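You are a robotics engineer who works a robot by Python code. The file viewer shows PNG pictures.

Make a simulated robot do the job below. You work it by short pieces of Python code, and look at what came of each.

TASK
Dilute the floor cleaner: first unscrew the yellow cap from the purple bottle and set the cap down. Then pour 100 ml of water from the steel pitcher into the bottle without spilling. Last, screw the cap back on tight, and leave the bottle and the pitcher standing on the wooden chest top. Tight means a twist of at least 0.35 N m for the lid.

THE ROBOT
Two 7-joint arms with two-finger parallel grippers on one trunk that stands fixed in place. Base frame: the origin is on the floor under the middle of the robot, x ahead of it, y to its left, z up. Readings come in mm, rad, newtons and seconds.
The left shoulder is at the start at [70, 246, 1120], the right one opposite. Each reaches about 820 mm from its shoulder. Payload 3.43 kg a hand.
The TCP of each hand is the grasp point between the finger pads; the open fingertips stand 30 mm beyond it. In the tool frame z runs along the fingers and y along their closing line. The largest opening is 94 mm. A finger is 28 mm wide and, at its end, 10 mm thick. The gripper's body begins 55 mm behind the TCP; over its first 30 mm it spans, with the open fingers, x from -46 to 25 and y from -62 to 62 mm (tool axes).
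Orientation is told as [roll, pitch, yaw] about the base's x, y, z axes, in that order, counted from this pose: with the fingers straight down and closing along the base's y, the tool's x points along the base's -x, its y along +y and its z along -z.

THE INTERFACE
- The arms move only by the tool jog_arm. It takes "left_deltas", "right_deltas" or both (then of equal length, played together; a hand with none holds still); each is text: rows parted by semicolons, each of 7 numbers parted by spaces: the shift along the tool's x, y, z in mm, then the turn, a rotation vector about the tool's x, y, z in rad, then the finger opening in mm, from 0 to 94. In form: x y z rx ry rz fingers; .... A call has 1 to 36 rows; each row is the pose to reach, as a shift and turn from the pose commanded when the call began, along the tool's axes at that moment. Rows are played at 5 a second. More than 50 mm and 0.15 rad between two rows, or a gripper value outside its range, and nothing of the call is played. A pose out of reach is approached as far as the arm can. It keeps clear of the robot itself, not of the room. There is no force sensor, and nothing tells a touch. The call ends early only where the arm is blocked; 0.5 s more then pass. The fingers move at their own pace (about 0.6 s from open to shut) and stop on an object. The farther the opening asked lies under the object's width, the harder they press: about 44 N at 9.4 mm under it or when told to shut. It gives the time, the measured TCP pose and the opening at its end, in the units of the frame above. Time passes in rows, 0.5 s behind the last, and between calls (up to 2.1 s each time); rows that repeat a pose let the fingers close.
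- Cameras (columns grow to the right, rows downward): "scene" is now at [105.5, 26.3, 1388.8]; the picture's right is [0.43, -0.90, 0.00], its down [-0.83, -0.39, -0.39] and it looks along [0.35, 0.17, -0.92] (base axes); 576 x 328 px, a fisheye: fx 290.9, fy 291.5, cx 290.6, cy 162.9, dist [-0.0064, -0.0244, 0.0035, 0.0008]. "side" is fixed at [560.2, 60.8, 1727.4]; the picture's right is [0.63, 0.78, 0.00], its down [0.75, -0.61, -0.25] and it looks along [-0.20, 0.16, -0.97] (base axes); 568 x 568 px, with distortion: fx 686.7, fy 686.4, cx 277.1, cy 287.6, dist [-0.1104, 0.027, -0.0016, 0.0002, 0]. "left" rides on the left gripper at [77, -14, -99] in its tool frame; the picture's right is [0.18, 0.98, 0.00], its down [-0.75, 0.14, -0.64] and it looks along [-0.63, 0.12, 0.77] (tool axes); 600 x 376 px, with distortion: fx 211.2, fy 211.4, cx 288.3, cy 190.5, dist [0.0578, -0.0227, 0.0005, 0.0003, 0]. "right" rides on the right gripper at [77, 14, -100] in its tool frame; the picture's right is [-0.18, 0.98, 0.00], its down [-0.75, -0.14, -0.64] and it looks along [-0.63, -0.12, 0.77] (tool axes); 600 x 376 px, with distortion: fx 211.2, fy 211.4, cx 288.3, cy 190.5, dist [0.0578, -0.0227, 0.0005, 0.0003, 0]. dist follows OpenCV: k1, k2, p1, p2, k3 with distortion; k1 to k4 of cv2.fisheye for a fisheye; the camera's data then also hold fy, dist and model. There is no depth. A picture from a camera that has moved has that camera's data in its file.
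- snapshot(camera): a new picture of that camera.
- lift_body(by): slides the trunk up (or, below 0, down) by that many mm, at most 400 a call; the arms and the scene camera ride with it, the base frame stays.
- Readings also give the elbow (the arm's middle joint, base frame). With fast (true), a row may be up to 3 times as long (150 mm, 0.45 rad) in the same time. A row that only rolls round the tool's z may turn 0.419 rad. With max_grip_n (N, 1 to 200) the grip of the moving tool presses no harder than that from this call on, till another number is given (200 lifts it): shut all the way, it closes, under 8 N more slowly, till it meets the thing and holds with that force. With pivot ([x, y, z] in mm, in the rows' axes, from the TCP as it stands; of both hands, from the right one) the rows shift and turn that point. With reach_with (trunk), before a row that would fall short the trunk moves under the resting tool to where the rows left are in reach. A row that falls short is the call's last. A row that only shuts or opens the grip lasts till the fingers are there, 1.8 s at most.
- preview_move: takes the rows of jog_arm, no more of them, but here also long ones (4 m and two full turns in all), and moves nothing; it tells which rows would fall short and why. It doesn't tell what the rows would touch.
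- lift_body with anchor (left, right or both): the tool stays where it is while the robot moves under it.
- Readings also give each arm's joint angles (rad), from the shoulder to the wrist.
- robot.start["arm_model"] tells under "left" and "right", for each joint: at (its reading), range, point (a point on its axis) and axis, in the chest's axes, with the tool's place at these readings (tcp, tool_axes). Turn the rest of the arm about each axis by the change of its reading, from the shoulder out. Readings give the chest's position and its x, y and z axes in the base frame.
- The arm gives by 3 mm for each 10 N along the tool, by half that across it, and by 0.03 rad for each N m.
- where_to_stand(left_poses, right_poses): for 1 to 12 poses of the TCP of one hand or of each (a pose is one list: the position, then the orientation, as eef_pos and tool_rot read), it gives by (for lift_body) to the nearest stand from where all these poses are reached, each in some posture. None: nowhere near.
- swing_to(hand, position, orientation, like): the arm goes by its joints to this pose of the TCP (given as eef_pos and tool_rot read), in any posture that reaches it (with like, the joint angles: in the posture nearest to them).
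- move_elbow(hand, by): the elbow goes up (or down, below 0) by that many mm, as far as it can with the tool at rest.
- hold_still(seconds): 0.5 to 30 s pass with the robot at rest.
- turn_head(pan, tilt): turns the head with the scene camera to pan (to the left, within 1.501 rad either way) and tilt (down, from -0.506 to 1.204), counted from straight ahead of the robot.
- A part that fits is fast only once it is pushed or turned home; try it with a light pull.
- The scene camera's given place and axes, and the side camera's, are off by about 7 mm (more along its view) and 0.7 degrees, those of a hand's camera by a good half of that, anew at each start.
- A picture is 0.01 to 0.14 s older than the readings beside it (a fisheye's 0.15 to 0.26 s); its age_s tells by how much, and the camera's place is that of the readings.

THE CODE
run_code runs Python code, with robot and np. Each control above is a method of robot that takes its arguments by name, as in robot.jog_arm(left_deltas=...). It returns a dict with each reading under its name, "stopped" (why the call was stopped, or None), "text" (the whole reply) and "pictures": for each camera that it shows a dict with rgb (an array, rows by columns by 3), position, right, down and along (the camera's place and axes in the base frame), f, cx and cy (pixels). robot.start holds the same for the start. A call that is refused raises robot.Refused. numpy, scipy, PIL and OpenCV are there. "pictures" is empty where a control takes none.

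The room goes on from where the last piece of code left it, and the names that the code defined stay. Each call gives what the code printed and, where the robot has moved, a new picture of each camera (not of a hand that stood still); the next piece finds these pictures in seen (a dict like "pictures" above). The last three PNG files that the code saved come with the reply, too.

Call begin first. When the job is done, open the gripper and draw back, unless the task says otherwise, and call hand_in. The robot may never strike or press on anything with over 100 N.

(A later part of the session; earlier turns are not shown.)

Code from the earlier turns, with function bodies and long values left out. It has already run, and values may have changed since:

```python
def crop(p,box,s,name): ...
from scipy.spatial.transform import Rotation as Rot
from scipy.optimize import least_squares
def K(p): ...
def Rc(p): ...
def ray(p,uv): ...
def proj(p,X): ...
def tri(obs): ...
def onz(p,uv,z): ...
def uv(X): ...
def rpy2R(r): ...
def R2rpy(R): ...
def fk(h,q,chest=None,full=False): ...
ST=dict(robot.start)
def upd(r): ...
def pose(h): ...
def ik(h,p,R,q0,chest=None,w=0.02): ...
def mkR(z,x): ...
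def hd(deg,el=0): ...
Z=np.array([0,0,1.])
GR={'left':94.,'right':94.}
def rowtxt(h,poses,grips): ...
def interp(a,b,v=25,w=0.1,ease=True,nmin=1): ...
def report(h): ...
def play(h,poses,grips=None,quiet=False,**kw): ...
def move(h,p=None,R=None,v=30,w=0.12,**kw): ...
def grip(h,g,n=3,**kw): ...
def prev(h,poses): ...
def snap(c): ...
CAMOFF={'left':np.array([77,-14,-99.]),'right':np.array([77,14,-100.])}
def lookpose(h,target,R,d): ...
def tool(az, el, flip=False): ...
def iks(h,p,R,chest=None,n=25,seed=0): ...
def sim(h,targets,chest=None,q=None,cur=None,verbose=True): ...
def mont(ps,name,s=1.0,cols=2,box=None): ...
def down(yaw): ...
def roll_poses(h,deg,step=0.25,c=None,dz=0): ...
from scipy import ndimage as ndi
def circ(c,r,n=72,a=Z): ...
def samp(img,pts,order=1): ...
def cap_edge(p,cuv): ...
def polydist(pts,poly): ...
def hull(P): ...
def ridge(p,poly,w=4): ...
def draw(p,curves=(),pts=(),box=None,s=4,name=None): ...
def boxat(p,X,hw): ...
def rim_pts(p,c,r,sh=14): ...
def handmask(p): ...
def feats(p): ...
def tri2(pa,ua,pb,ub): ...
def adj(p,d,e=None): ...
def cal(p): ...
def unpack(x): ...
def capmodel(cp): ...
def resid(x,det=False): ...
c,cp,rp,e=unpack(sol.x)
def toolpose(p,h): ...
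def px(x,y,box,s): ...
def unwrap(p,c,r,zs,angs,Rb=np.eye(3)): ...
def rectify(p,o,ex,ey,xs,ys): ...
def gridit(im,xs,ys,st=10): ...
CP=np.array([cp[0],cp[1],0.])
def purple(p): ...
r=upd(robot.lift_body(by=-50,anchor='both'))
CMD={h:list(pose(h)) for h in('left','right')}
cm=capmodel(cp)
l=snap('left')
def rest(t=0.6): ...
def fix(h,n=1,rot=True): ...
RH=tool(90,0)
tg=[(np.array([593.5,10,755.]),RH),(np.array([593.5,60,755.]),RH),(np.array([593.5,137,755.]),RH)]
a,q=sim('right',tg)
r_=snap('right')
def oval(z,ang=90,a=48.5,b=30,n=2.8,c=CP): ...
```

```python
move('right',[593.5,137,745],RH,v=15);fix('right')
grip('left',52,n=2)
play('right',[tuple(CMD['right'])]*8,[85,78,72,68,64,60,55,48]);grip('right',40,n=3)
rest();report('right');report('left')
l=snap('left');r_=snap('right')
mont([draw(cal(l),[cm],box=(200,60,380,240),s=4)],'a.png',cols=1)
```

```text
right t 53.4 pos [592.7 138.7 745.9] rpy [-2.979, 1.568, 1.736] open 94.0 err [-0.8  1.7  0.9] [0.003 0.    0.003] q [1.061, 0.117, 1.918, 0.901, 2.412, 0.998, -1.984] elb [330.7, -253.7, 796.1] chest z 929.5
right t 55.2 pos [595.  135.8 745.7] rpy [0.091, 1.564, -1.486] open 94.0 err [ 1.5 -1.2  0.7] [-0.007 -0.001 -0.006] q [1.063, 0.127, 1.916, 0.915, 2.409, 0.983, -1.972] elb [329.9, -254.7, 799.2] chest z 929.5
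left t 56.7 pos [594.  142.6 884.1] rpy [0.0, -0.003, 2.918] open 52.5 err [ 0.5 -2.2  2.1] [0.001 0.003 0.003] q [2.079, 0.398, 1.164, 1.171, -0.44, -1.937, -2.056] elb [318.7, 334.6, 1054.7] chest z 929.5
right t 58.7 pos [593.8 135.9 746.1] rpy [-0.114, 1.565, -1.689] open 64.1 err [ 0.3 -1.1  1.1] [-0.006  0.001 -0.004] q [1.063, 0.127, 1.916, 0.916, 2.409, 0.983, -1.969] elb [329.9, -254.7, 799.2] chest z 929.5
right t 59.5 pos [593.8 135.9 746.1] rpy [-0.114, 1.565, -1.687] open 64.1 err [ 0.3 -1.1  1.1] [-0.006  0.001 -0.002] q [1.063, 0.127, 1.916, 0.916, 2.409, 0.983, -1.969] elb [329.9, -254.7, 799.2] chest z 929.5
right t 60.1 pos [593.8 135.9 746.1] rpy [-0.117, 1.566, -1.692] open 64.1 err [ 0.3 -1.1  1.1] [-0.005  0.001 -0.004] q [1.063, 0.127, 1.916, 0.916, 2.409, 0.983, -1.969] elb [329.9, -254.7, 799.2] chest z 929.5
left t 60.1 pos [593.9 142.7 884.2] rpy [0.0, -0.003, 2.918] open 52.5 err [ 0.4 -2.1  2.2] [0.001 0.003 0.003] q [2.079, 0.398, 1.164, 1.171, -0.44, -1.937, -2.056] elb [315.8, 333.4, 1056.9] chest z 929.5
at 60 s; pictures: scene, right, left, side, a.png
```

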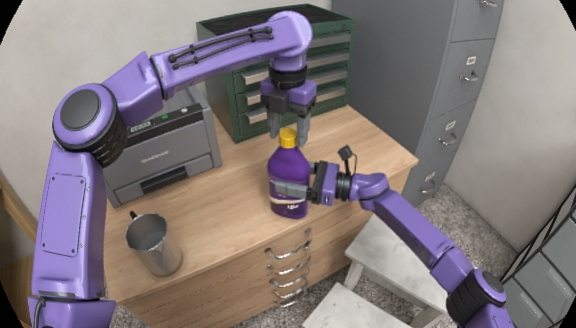

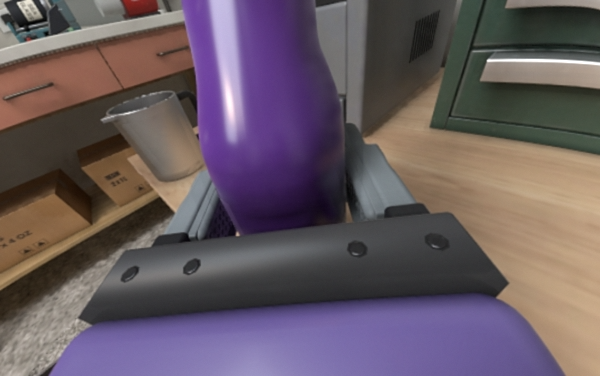

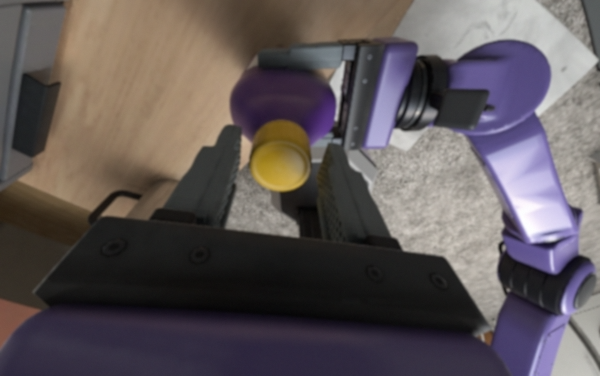

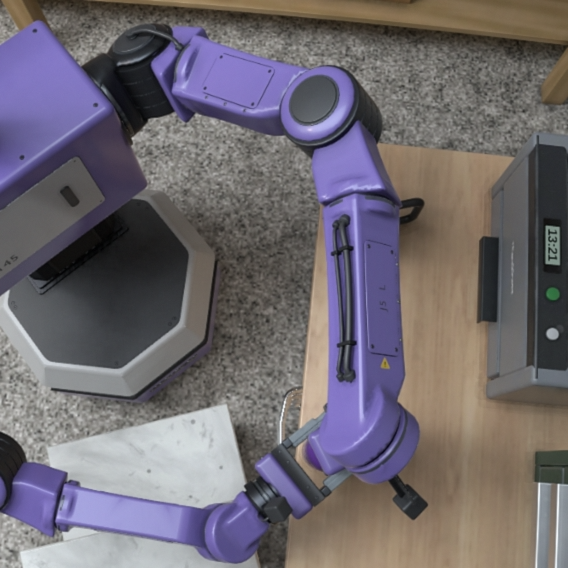

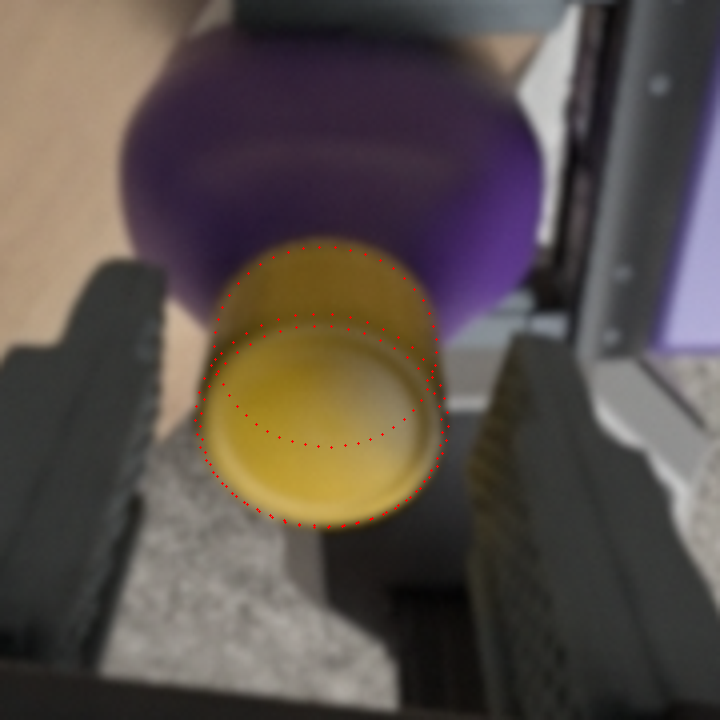

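```python
def nudge(h,d):
    tgt=(CMD[h][0].copy(),CMD[h][1].copy());CMD[h]=[tgt[0]-np.array(d,float),tgt[1]];play(h,[tgt,tgt],quiet=True);rest(.5);report(h)
def brief():
    o=[]
    for h in('left','right'):
        p,R=pose(h);pc,Rm=CMD[h];o.append('%s pos %s err %s rot %s op %.1f'%(h[0],p,np.round(p-pc,1),np.round(Rot.from_matrix(R@Rm.T).as_rotvec(),3),ST[h+'_opening']))
    print('yaw %.0f'%np.degrees(R2rpy(CMD['left'][1])[2]),' | '.join(o))
nudge('left',[-.2,1.3,-1.5])
play('left',[tuple(CMD['left'])]*5,[46,42,38,30,20],max_grip_n=200);grip('left',10,n=2);brief()
for i in range(6):
    play('left',roll_poses('left',6,0.05,dz=0.04),quiet=True);brief()
```

```text
left t 61.2 pos [594.2 144.  883.2] rpy [0.0, -0.003, 2.918] open 52.5 err [ 0.7 -0.8  1.2] [0.001 0.003 0.003] q [2.077, 0.4, 1.162, 1.175, -0.445, -1.932, -2.058] elb [320.4, 335.0, 1055.6] chest z 929.5
left t 62.5 pos [593.  144.2 882.8] rpy [-0.001, -0.003, 2.922] open 38.2 err [-0.5 -0.6  0.8] [0.002 0.003 0.007] q [2.079, 0.403, 1.161, 1.178, -0.445, -1.929, -2.058] elb [317.7, 338.4, 1056.6] chest z 929.5
left t 63.1 pos [593.  144.2 882.8] rpy [-0.002, -0.001, 2.918] open 38.2 err [-0.5 -0.6  0.8] [0.002 0.001 0.003] q [2.079, 0.403, 1.161, 1.18, -0.447, -1.929, -2.058] elb [317.7, 338.4, 1056.6] chest z 929.5
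yaw 167 l pos [593.  144.2 882.8] err [-0.5 -0.6  0.8] rot [0.002 0.001 0.003] op 38.2 | r pos [593.6 135.8 746.1] err [ 0.1 -1.2  1.1] rot [-0.005 -0.001 -0.005] op 64.1
yaw 173 l pos [592.8 144.4 882.8] err [-0.7 -0.4  0.8] rot [ 0.002  0.006 -0.021] op 38.2 | r pos [591.2 136.8 746.3] err [-2.3 -0.2  1.3] rot [-0.008  0.001  0.018] op 64.1
yaw 179 l pos [592.6 144.5 882.9] err [-0.9 -0.3  0.8] rot [ 0.001  0.004 -0.011] op 38.2 | r pos [591.1 136.7 746.3] err [-2.4 -0.3  1.3] rot [-0.005 -0.     0.013] op 64.1
yaw -175 l pos [592.7 144.4 882.9] err [-0.8 -0.4  0.8] rot [ 0.001  0.002 -0.01 ] op 38.2 | r pos [591.2 136.7 746.3] err [-2.3 -0.3  1.3] rot [-0.006 -0.     0.006] op 64.1
yaw -169 l pos [593.1 144.6 883. ] err [-0.4 -0.2  0.8] rot [-0.001  0.005 -0.005] op 38.2 | r pos [591.4 136.8 746.3] err [-2.1 -0.2  1.3] rot [-0.008  0.001  0.002] op 64.1
yaw -163 l pos [593.3 144.7 883.1] err [-0.2 -0.1  0.9] rot [-0.002  0.003 -0.002] op 38.2 | r pos [591.6 136.8 746.3] err [-1.9 -0.2  1.3] rot [-0.008  0.001 -0.002] op 64.1
yaw -157 l pos [593.2 144.4 883.2] err [-0.3 -0.4  1. ] rot [0.001 0.001 0.002] op 38.2 | r pos [591.6 136.6 746.3] err [-1.9 -0.4  1.3] rot [-0.007  0.    -0.006] op 64.1
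at 69 s; pictures: scene, right, left, side
```

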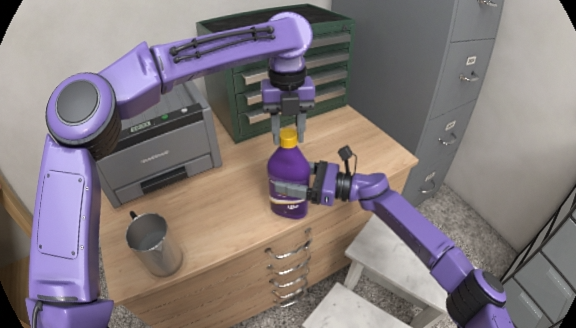

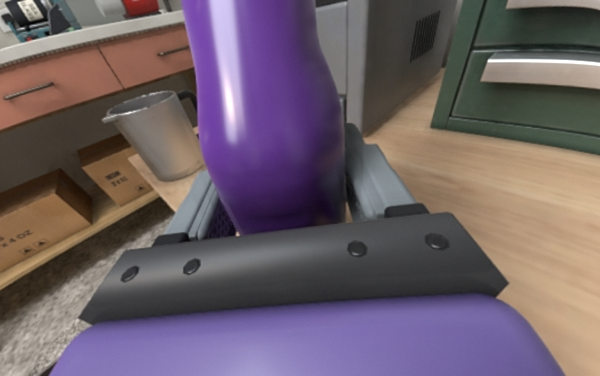

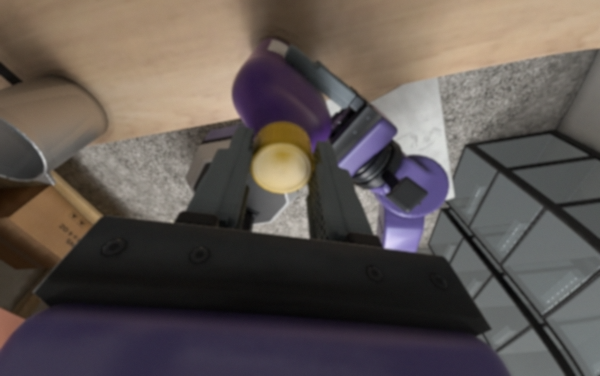

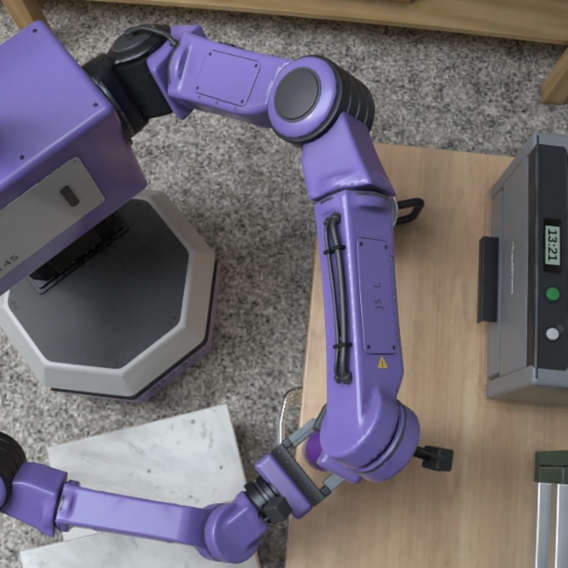

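```python
for i in range(7):
    play('left',roll_poses('left',40,0.12,dz=3.2*40/360),quiet=True);brief()
report('left')
c_=snap('scene');crop(c_,(240,90,340,190),7,'a.png')
```

```text
yaw -117 l pos [594.1 146.1 884.1] err [0.6 1.3 1.5] rot [-0.003  0.     0.004] op 38.2 | r pos [591.6 136.8 746.3] err [-1.9 -0.2  1.3] rot [-0.004  0.    -0.002] op 64.1
yaw -77 l pos [592.8 143.6 885.2] err [-0.7 -1.2  2.2] rot [ 0.001 -0.003  0.002] op 38.2 | r pos [591.7 136.3 746.4] err [-1.8 -0.7  1.4] rot [-0.002  0.001 -0.004] op 64.1
yaw -37 l pos [594.  144.  884.9] err [ 0.5 -0.8  1.6] rot [-0.001 -0.    -0.   ] op 38.2 | r pos [592.4 135.5 746. ] err [-1.1 -1.5  1. ] rot [-0.006  0.003 -0.002] op 64.1
yaw 3 l pos [593.9 143.6 885.4] err [ 0.4 -1.2  1.7] rot [ 0.002 -0.003  0.004] op 38.2 | r pos [592.4 135.4 746. ] err [-1.1 -1.6  1. ] rot [-0.004  0.002 -0.005] op 64.1
yaw 43 l pos [593.8 144.3 885.2] err [ 0.3 -0.5  1.2] rot [ 0.003 -0.003  0.004] op 38.2 | r pos [592.1 135.8 746.1] err [-1.4 -1.2  1.1] rot [-0.009 -0.    -0.003] op 64.1
yaw 83 l pos [593.4 145.6 885.8] err [-0.1  0.8  1.4] rot [0.    0.001 0.005] op 38.2 | r pos [592.3 135.6 746. ] err [-1.2 -1.4  1. ] rot [-0.007  0.001 -0.003] op 64.1
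yaw 123 l pos [593.5 145.3 885.8] err [0.  0.5 1.1] rot [-0.001  0.     0.003] op 38.2 | r pos [592.3 135.6 746. ] err [-1.2 -1.4  1. ] rot [-0.007  0.001 -0.003] op 64.1
left t 80.5 pos [593.5 145.3 885.8] rpy [0.001, 0.001, 2.15] open 38.2 err [0.  0.5 1.1] [-0.001  0.     0.003] q [2.489, -0.258, -0.04, 1.175, 0.698, -1.562, 2.674] elb [266.7, 174.8, 1135.9] chest z 930.1
at 81 s; pictures: scene, right, left, side, a.png
```

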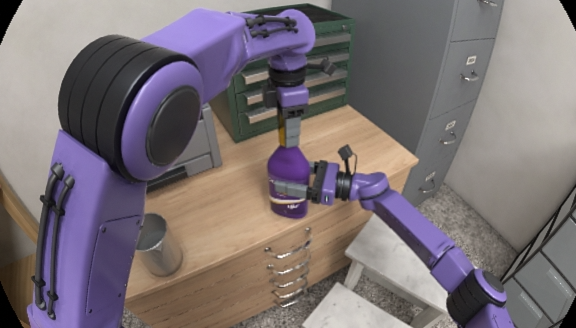

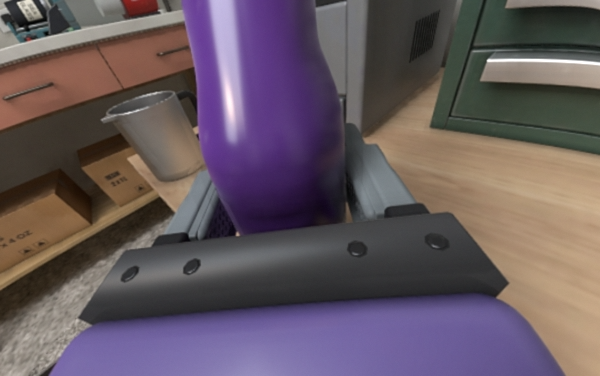

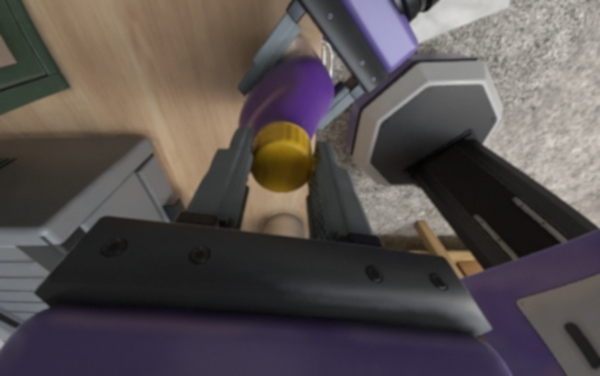

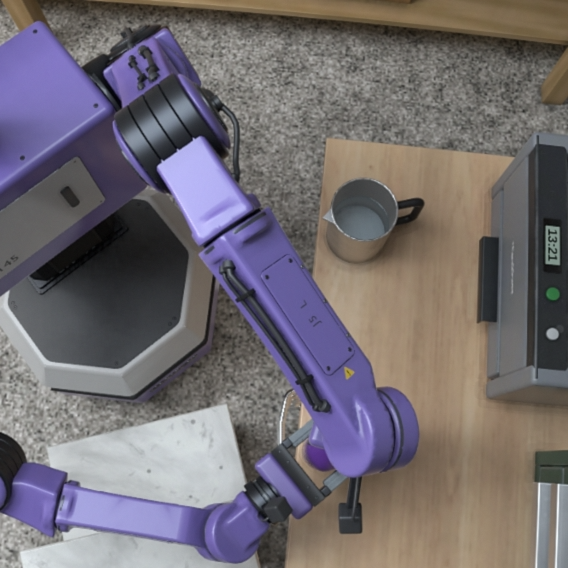

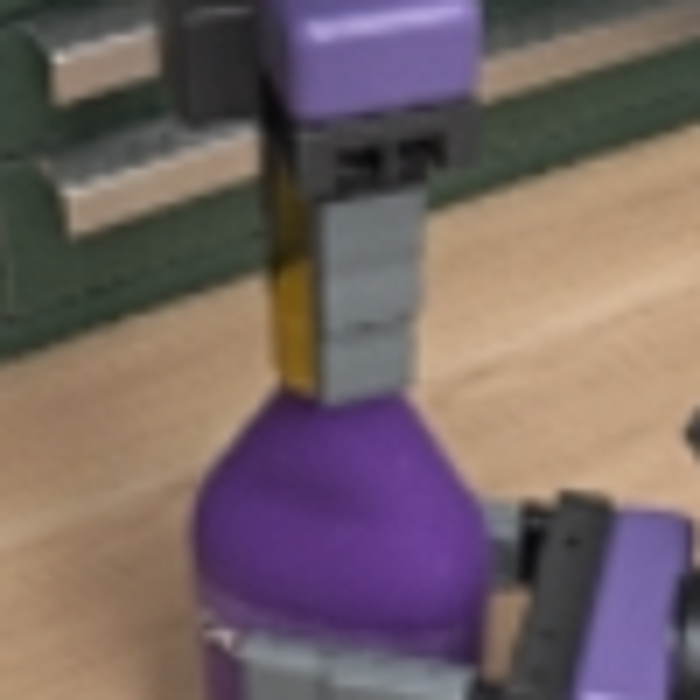

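```python
ZFREE=CMD['left'][0].copy();RFREE=CMD['left'][1].copy()
for i in range(3):
    move('left',CMD['left'][0]+Z*2,v=2,quiet=True);brief()
```

```text
yaw 123 l pos [593.9 143.6 889.1] err [ 0.4 -1.2  2.4] rot [-0.001  0.     0.001] op 38.2 | r pos [592.3 135.6 746. ] err [-1.2 -1.4  1. ] rot [-0.009  0.001 -0.004] op 64.1
yaw 123 l pos [591.4 144.8 889.9] err [-2.1  0.   1.2] rot [-0.001  0.     0.001] op 38.2 | r pos [592.2 135.6 746. ] err [-1.3 -1.4  1. ] rot [-0.006 -0.    -0.005] op 64.1
yaw 123 l pos [593.1 145.6 891.5] err [-0.4  0.8  0.8] rot [-0.001  0.     0.001] op 38.2 | r pos [592.4 135.6 746. ] err [-1.1 -1.4  1. ] rot [-0.008  0.001 -0.005] op 64.1
at 83 s; pictures: scene, left, side
```

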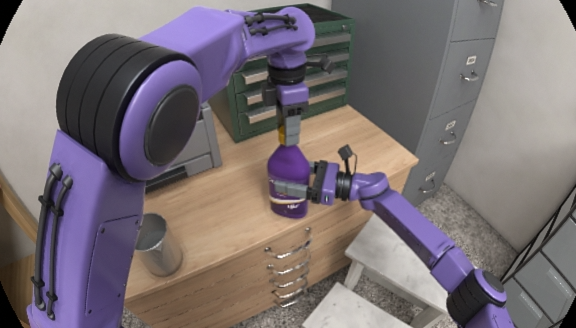

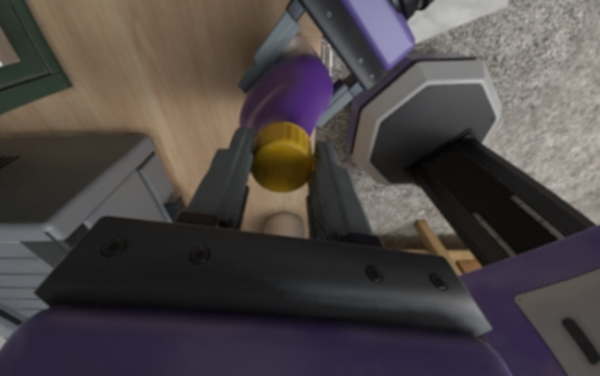

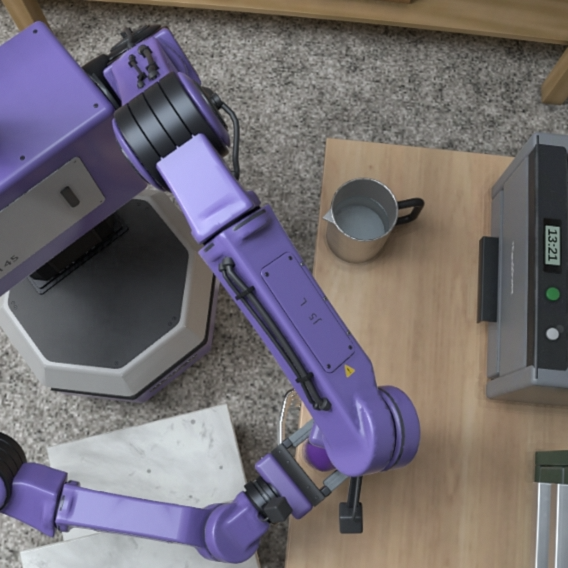

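```python
move('left',CMD['left'][0]+Z*12,v=4,quiet=True);brief()
move('left',CMD['left'][0]+Z*35,v=10,quiet=True);brief()
lcap=snap('left');c_=snap('scene');crop(c_,(240,90,340,190),7,'a.png');crop(lcap,(200,40,380,220),4,'b.png')
```

```text
yaw 123 l pos [593.7 144.2 902.9] err [ 0.2 -0.6  0.2] rot [-0.001  0.     0.001] op 39.1 | r pos [592.4 135.6 746. ] err [-1.1 -1.4  1. ] rot [-0.007  0.001 -0.006] op 64.1
yaw 123 l pos [593.2 144.6 939.2] err [-0.3 -0.2  1.5] rot [-0.001  0.     0.001] op 38.5 | r pos [592.4 135.6 746. ] err [-1.1 -1.4  1. ] rot [-0.008  0.001 -0.005] op 64.1
at 86 s; pictures: scene, left, side, a.png, b.png
```

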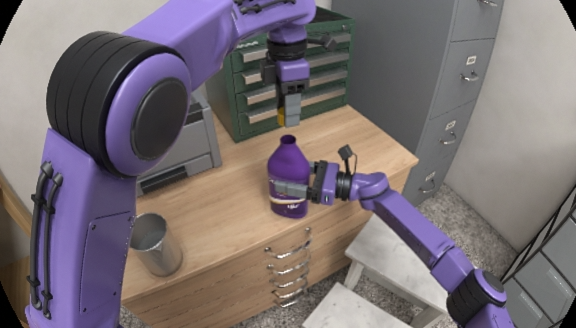

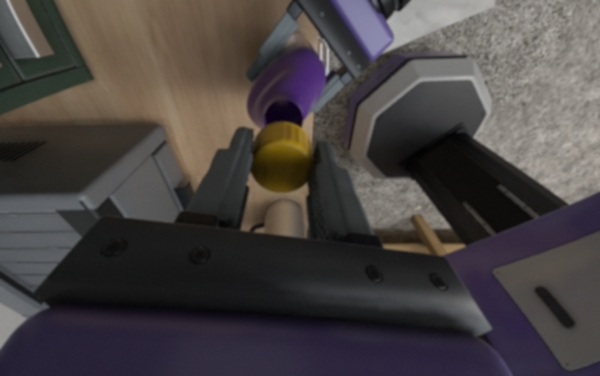

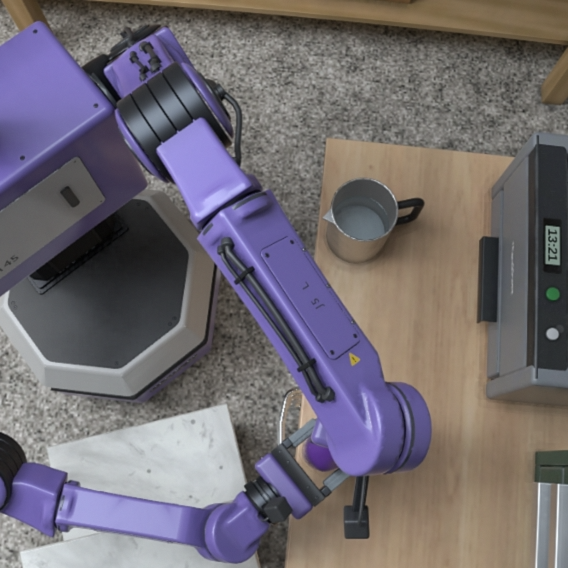

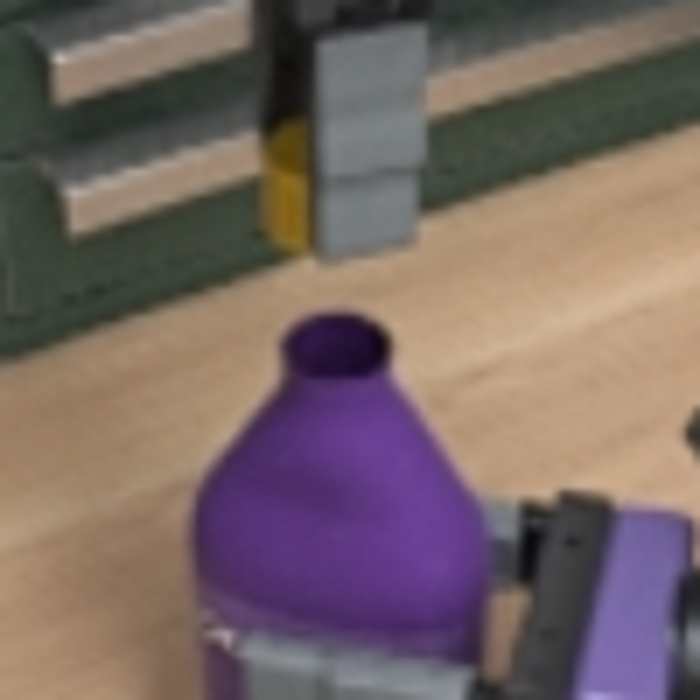

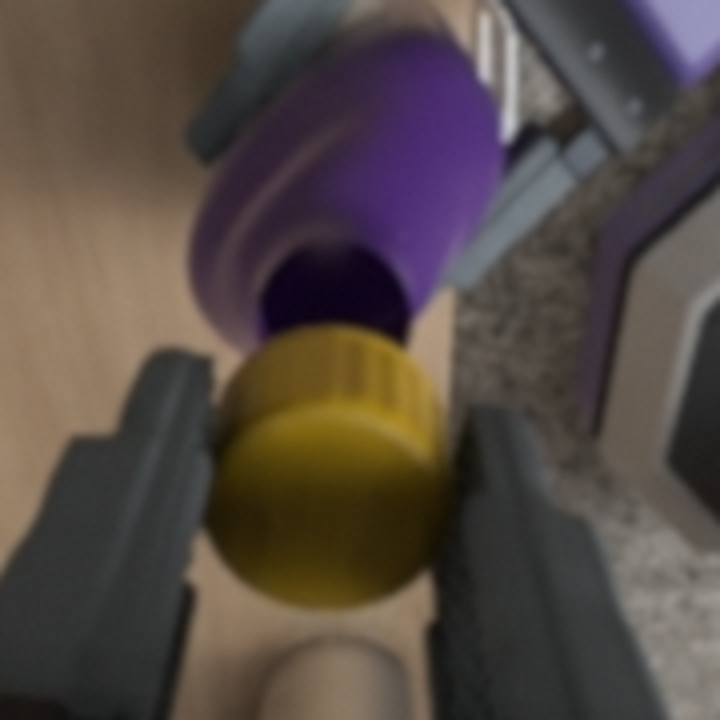

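```python
CAPSPOT=np.array([505,315,0.])
tg=[(np.array([593.5,160,1000.]),down(90)),(CAPSPOT+Z*930,down(60)),(CAPSPOT+Z*675,down(60))]
a,q=sim('left',tg);prev('left',a)
move('left',*tg[0]);lm1=snap('left')
move('left',*tg[1]);s1=snap('side')
move('left',*tg[2]);rest();report('left')
```

```text
[ 594.  160. 1000.] q [ 2.51 -0.12  0.08  0.88  0.71 -1.98  2.36] maxerr 0.0 elb [ 264.  208. 1144.] wrist [ 594.  160. 1190.]
[505. 315. 930.] q [ 2.86  0.2  -0.02  1.6   0.23 -1.5   1.47] maxerr 0.0 elb [ 178.  305. 1194.] wrist [ 505.  315. 1120.]
[505. 315. 675.] q [ 2.4   0.23 -0.03  1.76 -0.06 -0.74  1.26] maxerr 0.0 elb [ 283.  313. 1117.] wrist [505. 315. 865.]
every row is in reach
left t 87.6 pos [ 594.2  160.2 1002.7] rpy [0.002, 0.005, 1.577] open 38.5 err [0.7 0.2 2.7] [-0.005  0.002  0.006] q [2.501, -0.12, 0.082, 0.864, 0.712, -1.997, 2.381] elb [265.9, 209.8, 1142.1] chest z 930.1
left t 90.1 pos [504.3 315.3 929.9] rpy [-0.001, -0.002, 1.05] open 38.5 err [-0.7  0.3 -0.1] [ 0.001 -0.002  0.003] q [2.864, 0.197, -0.021, 1.597, 0.243, -1.499, 1.468] elb [175.9, 302.7, 1195.9] chest z 930.2
left t 93.1 pos [505.7 315.2 676.1] rpy [0.0, -0.002, 1.05] open 38.5 err [0.7 0.2 1.1] [ 0.002 -0.001  0.003] q [2.402, 0.215, -0.038, 1.763, -0.033, -0.735, 1.246] elb [284.1, 304.5, 1117.2] chest z 930.0
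left t 93.7 pos [506.  315.2 676.2] rpy [0.0, -0.002, 1.05] open 38.5 err [1.  0.2 1.2] [ 0.002 -0.001  0.003] q [2.4, 0.215, -0.038, 1.761, -0.033, -0.737, 1.246] elb [284.1, 304.5, 1117.2] chest z 930.0
at 94 s; pictures: scene, left, side
```

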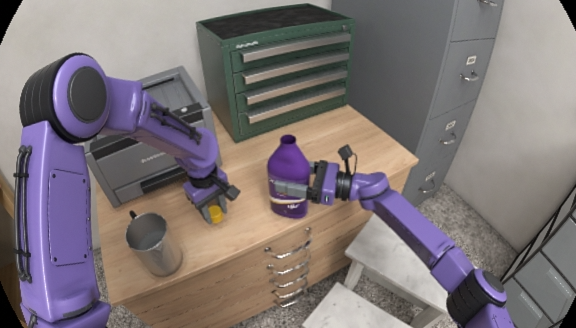

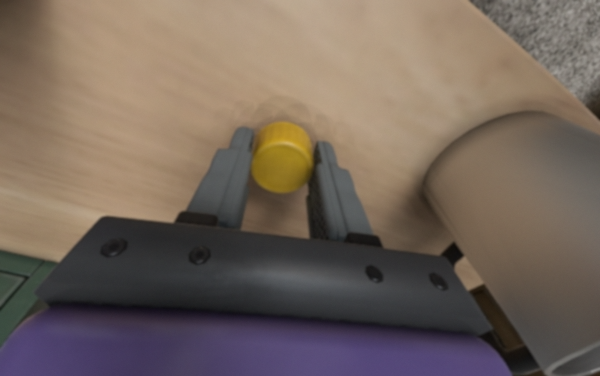

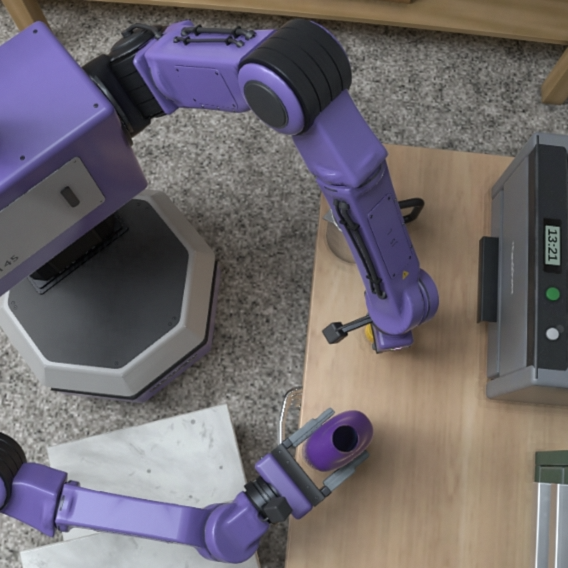

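```python
for z in (665,662,660,658,656,654):
    move('left',CAPSPOT+Z*z,v=4,quiet=True);brief()
    if pose('left')[0][2]-z>2.8: break
```

```text
yaw 60 l pos [504.8 314.7 665.5] err [-0.2 -0.3  0.5] rot [ 0.003 -0.001  0.004] op 38.5 | r pos [592.4 135.5 746. ] err [-1.1 -1.5  1. ] rot [-0.007  0.001 -0.005] op 64.1
yaw 60 l pos [503.9 313.8 663.4] err [-1.1 -1.2  1.4] rot [ 0.003 -0.001  0.004] op 38.5 | r pos [592.4 135.5 746. ] err [-1.1 -1.5  1. ] rot [-0.008  0.001 -0.006] op 64.1
yaw 60 l pos [505.  314.6 661.9] err [ 0.  -0.4  1.9] rot [ 0.002 -0.001  0.001] op 38.5 | r pos [592.4 135.5 746. ] err [-1.1 -1.5  1. ] rot [-0.007  0.001 -0.004] op 64.1
yaw 60 l pos [504.4 314.4 660.4] err [-0.6 -0.6  2.4] rot [ 0.002 -0.001  0.001] op 38.5 | r pos [592.4 135.5 746. ] err [-1.1 -1.5  1. ] rot [-0.008  0.001 -0.005] op 64.1
yaw 60 l pos [504.8 313.5 656.5] err [-0.2 -1.5  0.5] rot [-0.     0.     0.001] op 38.5 | r pos [592.4 135.5 746. ] err [-1.1 -1.5  1. ] rot [-0.007  0.001 -0.005] op 64.1
yaw 60 l pos [505.3 313.7 654.9] err [ 0.3 -1.3  0.9] rot [ 0.002 -0.001  0.004] op 38.5 | r pos [592.4 135.5 746. ] err [-1.1 -1.5  1. ] rot [-0.008  0.    -0.   ] op 64.1
at 97 s; pictures: scene, right, left, side
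```

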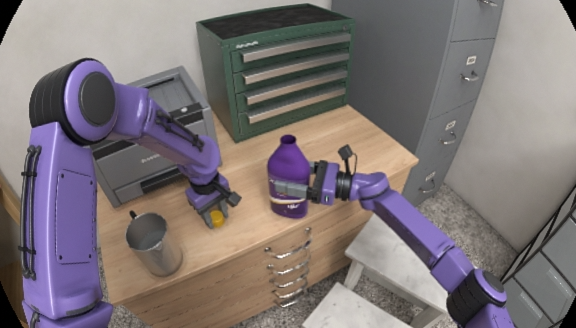

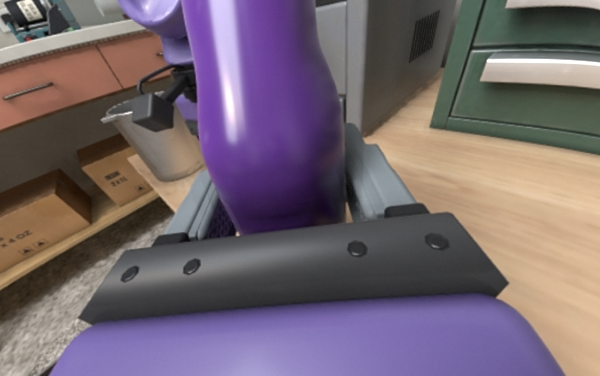

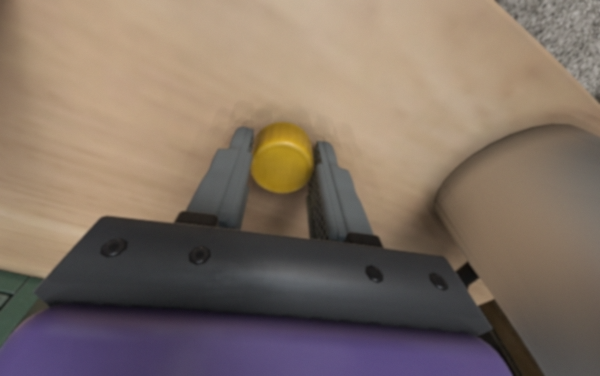

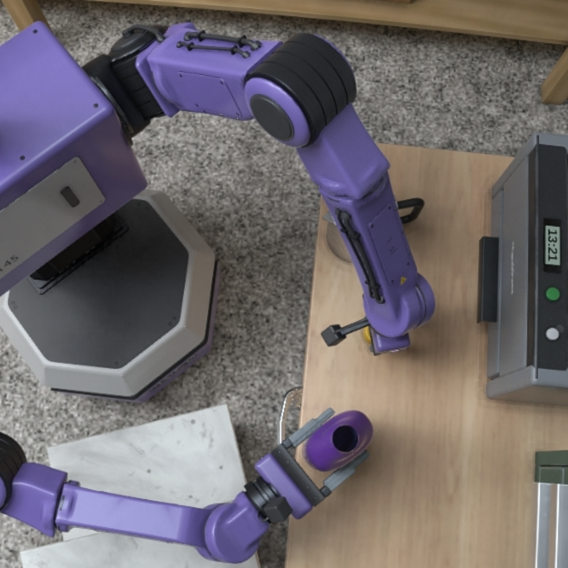

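```python
def capcol(p):
    im=p['rgb'].astype(float);y=(im[...,0]+im[...,1])/2-im[...,2];v=y[110:205,278:288].mean(1);g=np.gradient(ndi.gaussian_filter1d(v,1))
    def pk(i): return 110+i+0.5*(g[i-1]-g[i+1])/(g[i-1]-2*g[i]+g[i+1])
    return round(pk(g[:25].argmax()),2),round(pk(65+g[65:].argmin()),2)
l=snap('left');print(capcol(lcap),capcol(lm1),capcol(l))
move('left',CAPSPOT+Z*652.5,v=4,quiet=True);brief();l=snap('left');print(capcol(l))
```

```text
(np.float64(120.89), np.float64(192.12)) (np.float64(121.74), np.float64(190.31)) (np.float64(122.06), np.float64(192.13))
yaw 60 l pos [505.3 313.6 654.9] err [ 0.3 -1.4  2.4] rot [ 0.003 -0.001  0.004] op 38.5 | r pos [592.2 135.5 746. ] err [-1.3 -1.5  1. ] rot [-0.007 -0.001 -0.005] op 64.1
(np.float64(122.01), np.float64(192.11))
at 98 s; pictures: scene, right, side
```

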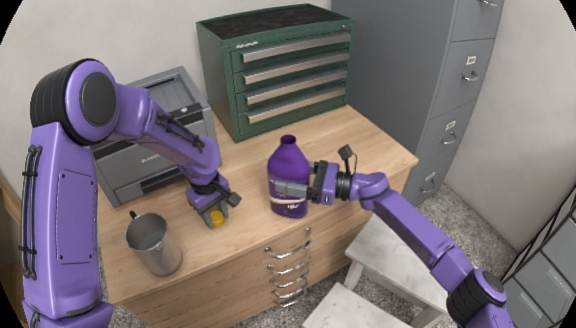

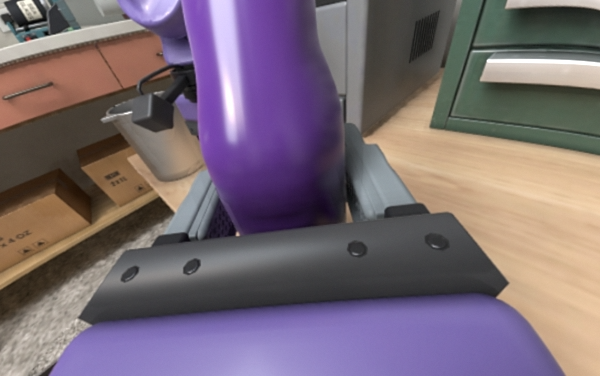

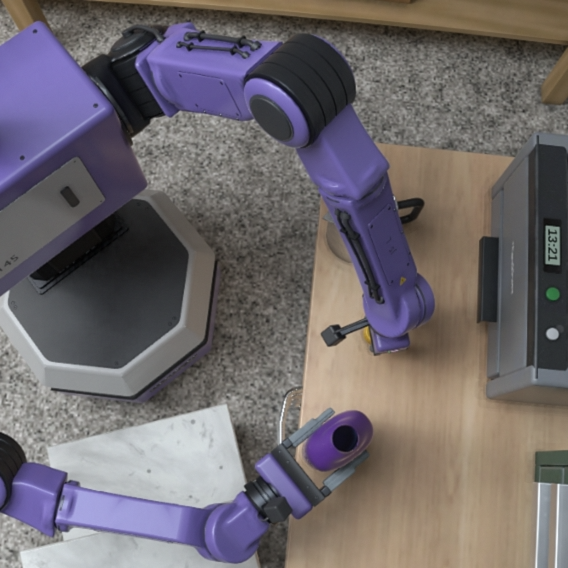

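```python
move('left',CAPSPOT+Z*654,v=4,quiet=True)
play('left',[tuple(CMD['left'])]*5,[32,38,44,52,60]);l=snap('left');print(capcol(l))
move('left',CAPSPOT+Z*720,v=15);la=snap('left')
move('left',CAPSPOT+Z*800,v=25);lb=snap('left')
def fitcap(ps,x0,h=24.4,r=19.1):
    E=[cap_edge(p,proj(cal(p),np.array(x0)-Z*5)) for p in ps]
    f=lambda x:np.concatenate([polydist(e,hull(proj(cal(p),capmodel([x[0],x[1],x[2],x[2]-h,r])))) for p,e in zip(ps,E)])
    s=least_squares(f,np.array(x0,float),loss='cauchy',f_scale=.6);print('cap fit',s.x,'med',np.median(abs(s.fun)));return s.x
c_=snap('scene');r_=snap('right')
capT=fitcap([l,la,lb],[505,314,646]);fitcap([la,lb,c_],[505,314,646])
```

```text
left t 100.1 pos [505.6 313.6 654.4] rpy [0.0, -0.003, 1.051] open 59.9 err [ 0.6 -1.4  0.4] [ 0.003 -0.001  0.004] q [2.346, 0.209, -0.037, 1.747, -0.042, -0.688, 1.234] elb [292.4, 308.9, 1105.6] chest z 930.0
(np.float64(122.05), np.float64(192.38))
left t 101.9 pos [504.3 314.2 720.4] rpy [0.0, -0.003, 1.051] open 59.9 err [-0.7 -0.8  0.4] [ 0.003 -0.001  0.004] q [2.515, 0.222, -0.037, 1.782, -0.019, -0.848, 1.292] elb [260.7, 310.4, 1142.8] chest z 930.3
left t 103.4 pos [504.3 315.4 800.9] rpy [0.0, -0.003, 1.051] open 59.9 err [-0.7  0.4  0.9] [ 0.003 -0.001  0.004] q [2.686, 0.206, -0.044, 1.763, 0.077, -1.072, 1.337] elb [221.3, 306.9, 1170.4] chest z 930.3
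cap fit [504.807 315.608 644.347] med 0.4172378764709187
cap fit [504.662 316.298 643.981] med 0.3328333145365333
at 103 s; pictures: scene, right, left, side
```

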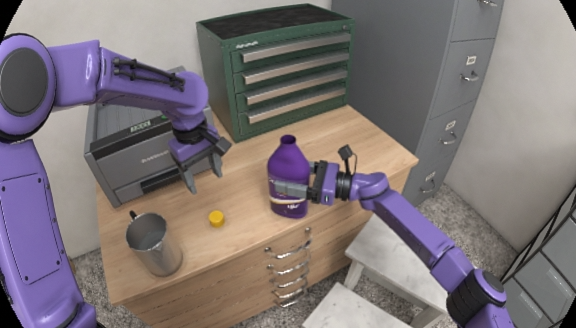

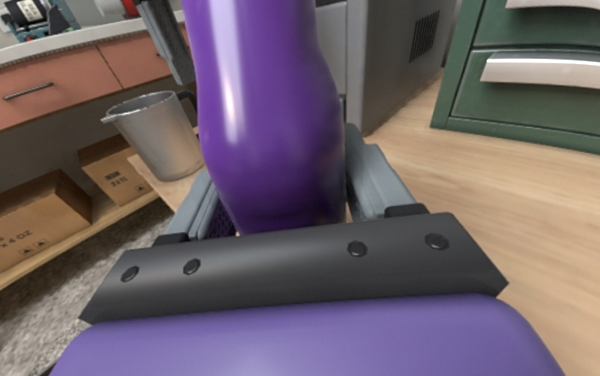

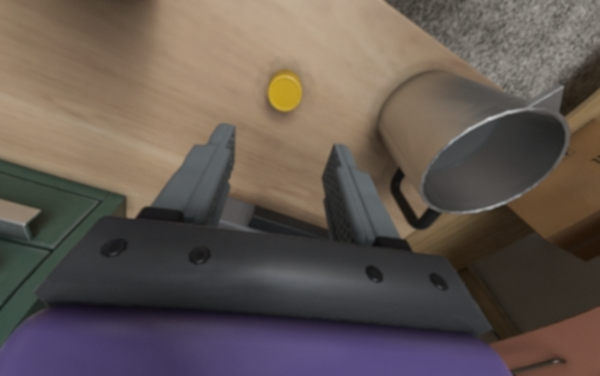

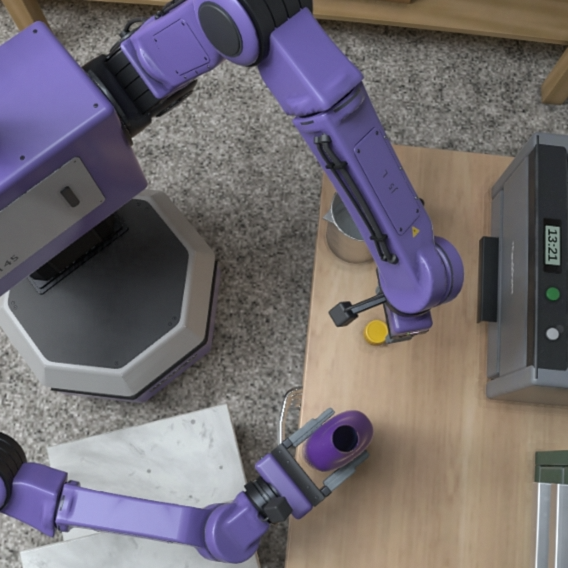

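```python
ZT=620.
play('right',[tuple(CMD['right'])]*6,[56,62,68,76,86,94])
move('right',[593,30,750],RH,v=18)
move('right',[593,10,880],RH,v=25);rest();ro1=snap('right')
PC=np.array([rp[0],rp[1],725.])
lv=[lookpose('left',PC,tool(-117,-48),225),lookpose('left',PC,tool(-80,-40),220),lookpose('left',PC,tool(-150,-48),225),lookpose('left',PC,tool(175,-42),220)]
for p,R in lv: print(uv(p),uv(p-190*R[:,2]),uv(p+R@[-90,0,-130]),p+R@CAMOFF['left'])
a,q=sim('left',[(np.array([450,400,860.]),tool(-130,-70))]+lv)
```

```text
right t 105.2 pos [593.2 136.4 745.6] rpy [-0.226, 1.563, -1.801] open 93.7 err [-0.3 -0.6  0.6] [-0.008  0.002 -0.004] q [1.065, 0.127, 1.916, 0.915, 2.409, 0.983, -1.967] elb [330.2, -255.0, 798.9] chest z 930.3
right t 107.6 pos [594.3  30.1 751.2] rpy [-0.206, 1.564, -1.781] open 93.7 err [1.3 0.1 1.2] [-0.007  0.001 -0.004] q [1.037, 0.421, 1.93, 1.133, 2.429, 1.079, -1.979] elb [314.3, -338.5, 797.4] chest z 930.3
right t 109.6 pos [593.    9.2 881.2] rpy [-0.249, 1.565, -1.826] open 93.7 err [ 0.  -0.8  1.2] [-0.006  0.001 -0.006] q [1.227, 0.552, 1.951, 1.33, 2.435, 1.014, -1.686] elb [322.4, -373.8, 855.9] chest z 931.4
[134.996 159.033 799.088] [ 95.133 279.757 940.286] [ 86.75  305.144 835.475] [412.559 488.387 924.183]
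[ 82.361 124.882 781.078] [-37.262 207.795 903.207] [-47.033 214.567 795.696] [343.897 528.442 903.699]
[188.908 162.416 799.088] [221.226 285.375 940.286] [228.023 311.231 835.475] [451.144 443.169 924.183]
[241.477 136.537 784.587] [349.207 227.812 911.722] [361.134 237.918 804.691] [475.684 379.353 908.053]
[450. 400. 860.] q [ 2.8   0.52 -0.16  1.59  0.28 -1.68  1.17] maxerr 0.0 elb [ 183.  393. 1156.] wrist [ 492.  450. 1039.]
[396. 487. 799.] q [ 2.66  0.81 -0.31  1.37  0.53 -2.01  1.24] maxerr 0.0 elb [ 185.  463. 1088.] wrist [454. 600. 940.]
[335. 500. 781.] q [ 2.95  0.76 -0.86  1.67  0.8  -1.69  1.17] maxerr 0.0 elb [ 127.  461. 1119.] wrist [309. 643. 903.]
[436. 451. 799.] q [ 2.36  0.57 -0.13  1.22  0.58 -2.22  0.95] maxerr 0.0 elb [ 263.  404. 1082.] wrist [546. 514. 940.]
[455. 395. 785.] q [ 2.23  0.39  0.08  1.24  0.37 -2.3   0.71] maxerr 0.0 elb [ 302.  353. 1072.] wrist [596. 383. 912.]
at 110 s; pictures: scene, right, side
```

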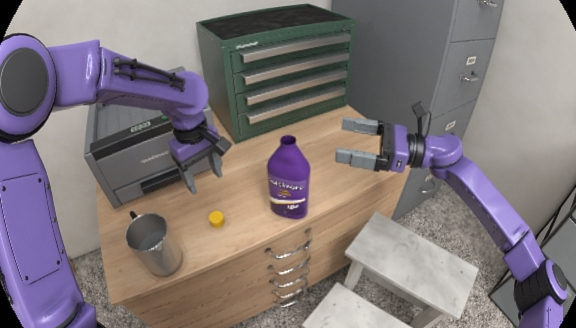

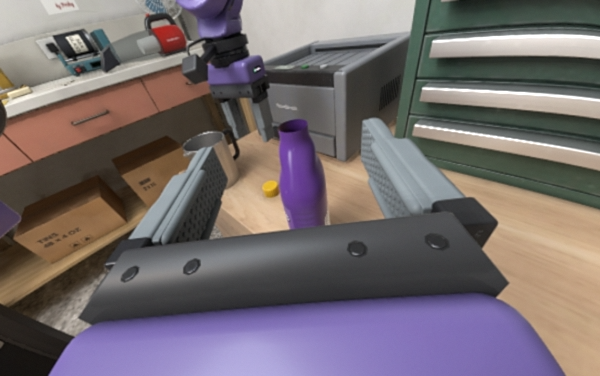

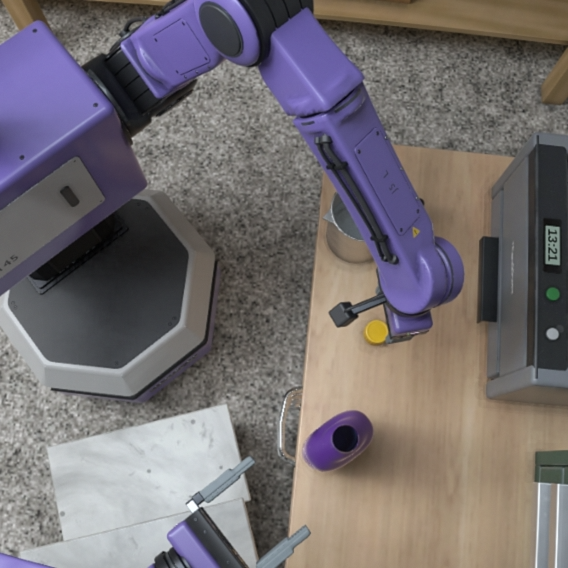

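```python
WP=[lookpose('left',PC,tool(178,-43),228),lookpose('left',PC,tool(-82,-41),228),lookpose('left',PC,tool(-55,-36),228)]
via=(np.array([430,430,860.]),tool(-130,-70))
a,q=sim('left',[via,WP[0],via,WP[1],WP[2]])
for p,R in WP: print(uv(p),uv(p-190*R[:,2]),uv(p+R@[-90,0,-130]))
def waterviews():
    out=[]
    move('left',*via,quiet=True);move('left',*WP[0],quiet=True);rest();out.append(snap('left'))
    move('left',*via,quiet=True)
    for w in WP[1:]:
        move('left',*w,quiet=True);rest();out.append(snap('left'))
    report('left');return out
W0=waterviews()
mont(W0,'a.png',3,box=(190,0,390,190),cols=3)
```

```text
[430. 430. 860.] q [ 2.86  0.55 -0.24  1.61  0.25 -1.7   1.12] maxerr 0.0 elb [ 167.  403. 1157.] wrist [ 472.  480. 1039.]
[458. 400. 793.] q [ 2.23  0.42  0.1   1.21  0.4  -2.34  0.77] maxerr 0.0 elb [ 298.  362. 1071.] wrist [597. 395. 923.]
[430. 430. 860.] q [ 2.84  0.51 -0.27  1.61  0.29 -1.69  1.09] maxerr 0.0 elb [ 171.  395. 1161.] wrist [ 472.  480. 1039.]
[338. 504. 789.] q [ 2.95  0.76 -0.83  1.64  0.78 -1.73  1.2 ] maxerr 0.0 elb [ 128.  461. 1119.] wrist [318. 646. 914.]
[290. 489. 780.] q [ 2.95  0.56 -1.17  1.98  1.19 -1.57  0.95] maxerr 0.0 elb [ 127.  422. 1156.] wrist [202. 615. 892.]
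[240.512 142.251 793.047] [341.686 237.503 922.627] [354.426 249.498 815.885]
[ 81.733 130.256 789.42 ] [-33.197 216.006 914.071] [-44.228 224.236 806.783]
[ 58.478  85.528 780.017] [-93.026 111.498 891.696] [-97.323 112.235 783.617]
left t 124.4 pos [290.4 489.4 780.9] rpy [0.009, 0.944, 2.187] open 59.9 err [0.5 0.1 0.9] [-0.004  0.003 -0.002] q [2.695, 0.457, -1.169, 1.979, 1.475, -1.782, 0.906] elb [185.2, 399.5, 1150.0] chest z 929.2
at 124 s; pictures: scene, left, side, a.png
```

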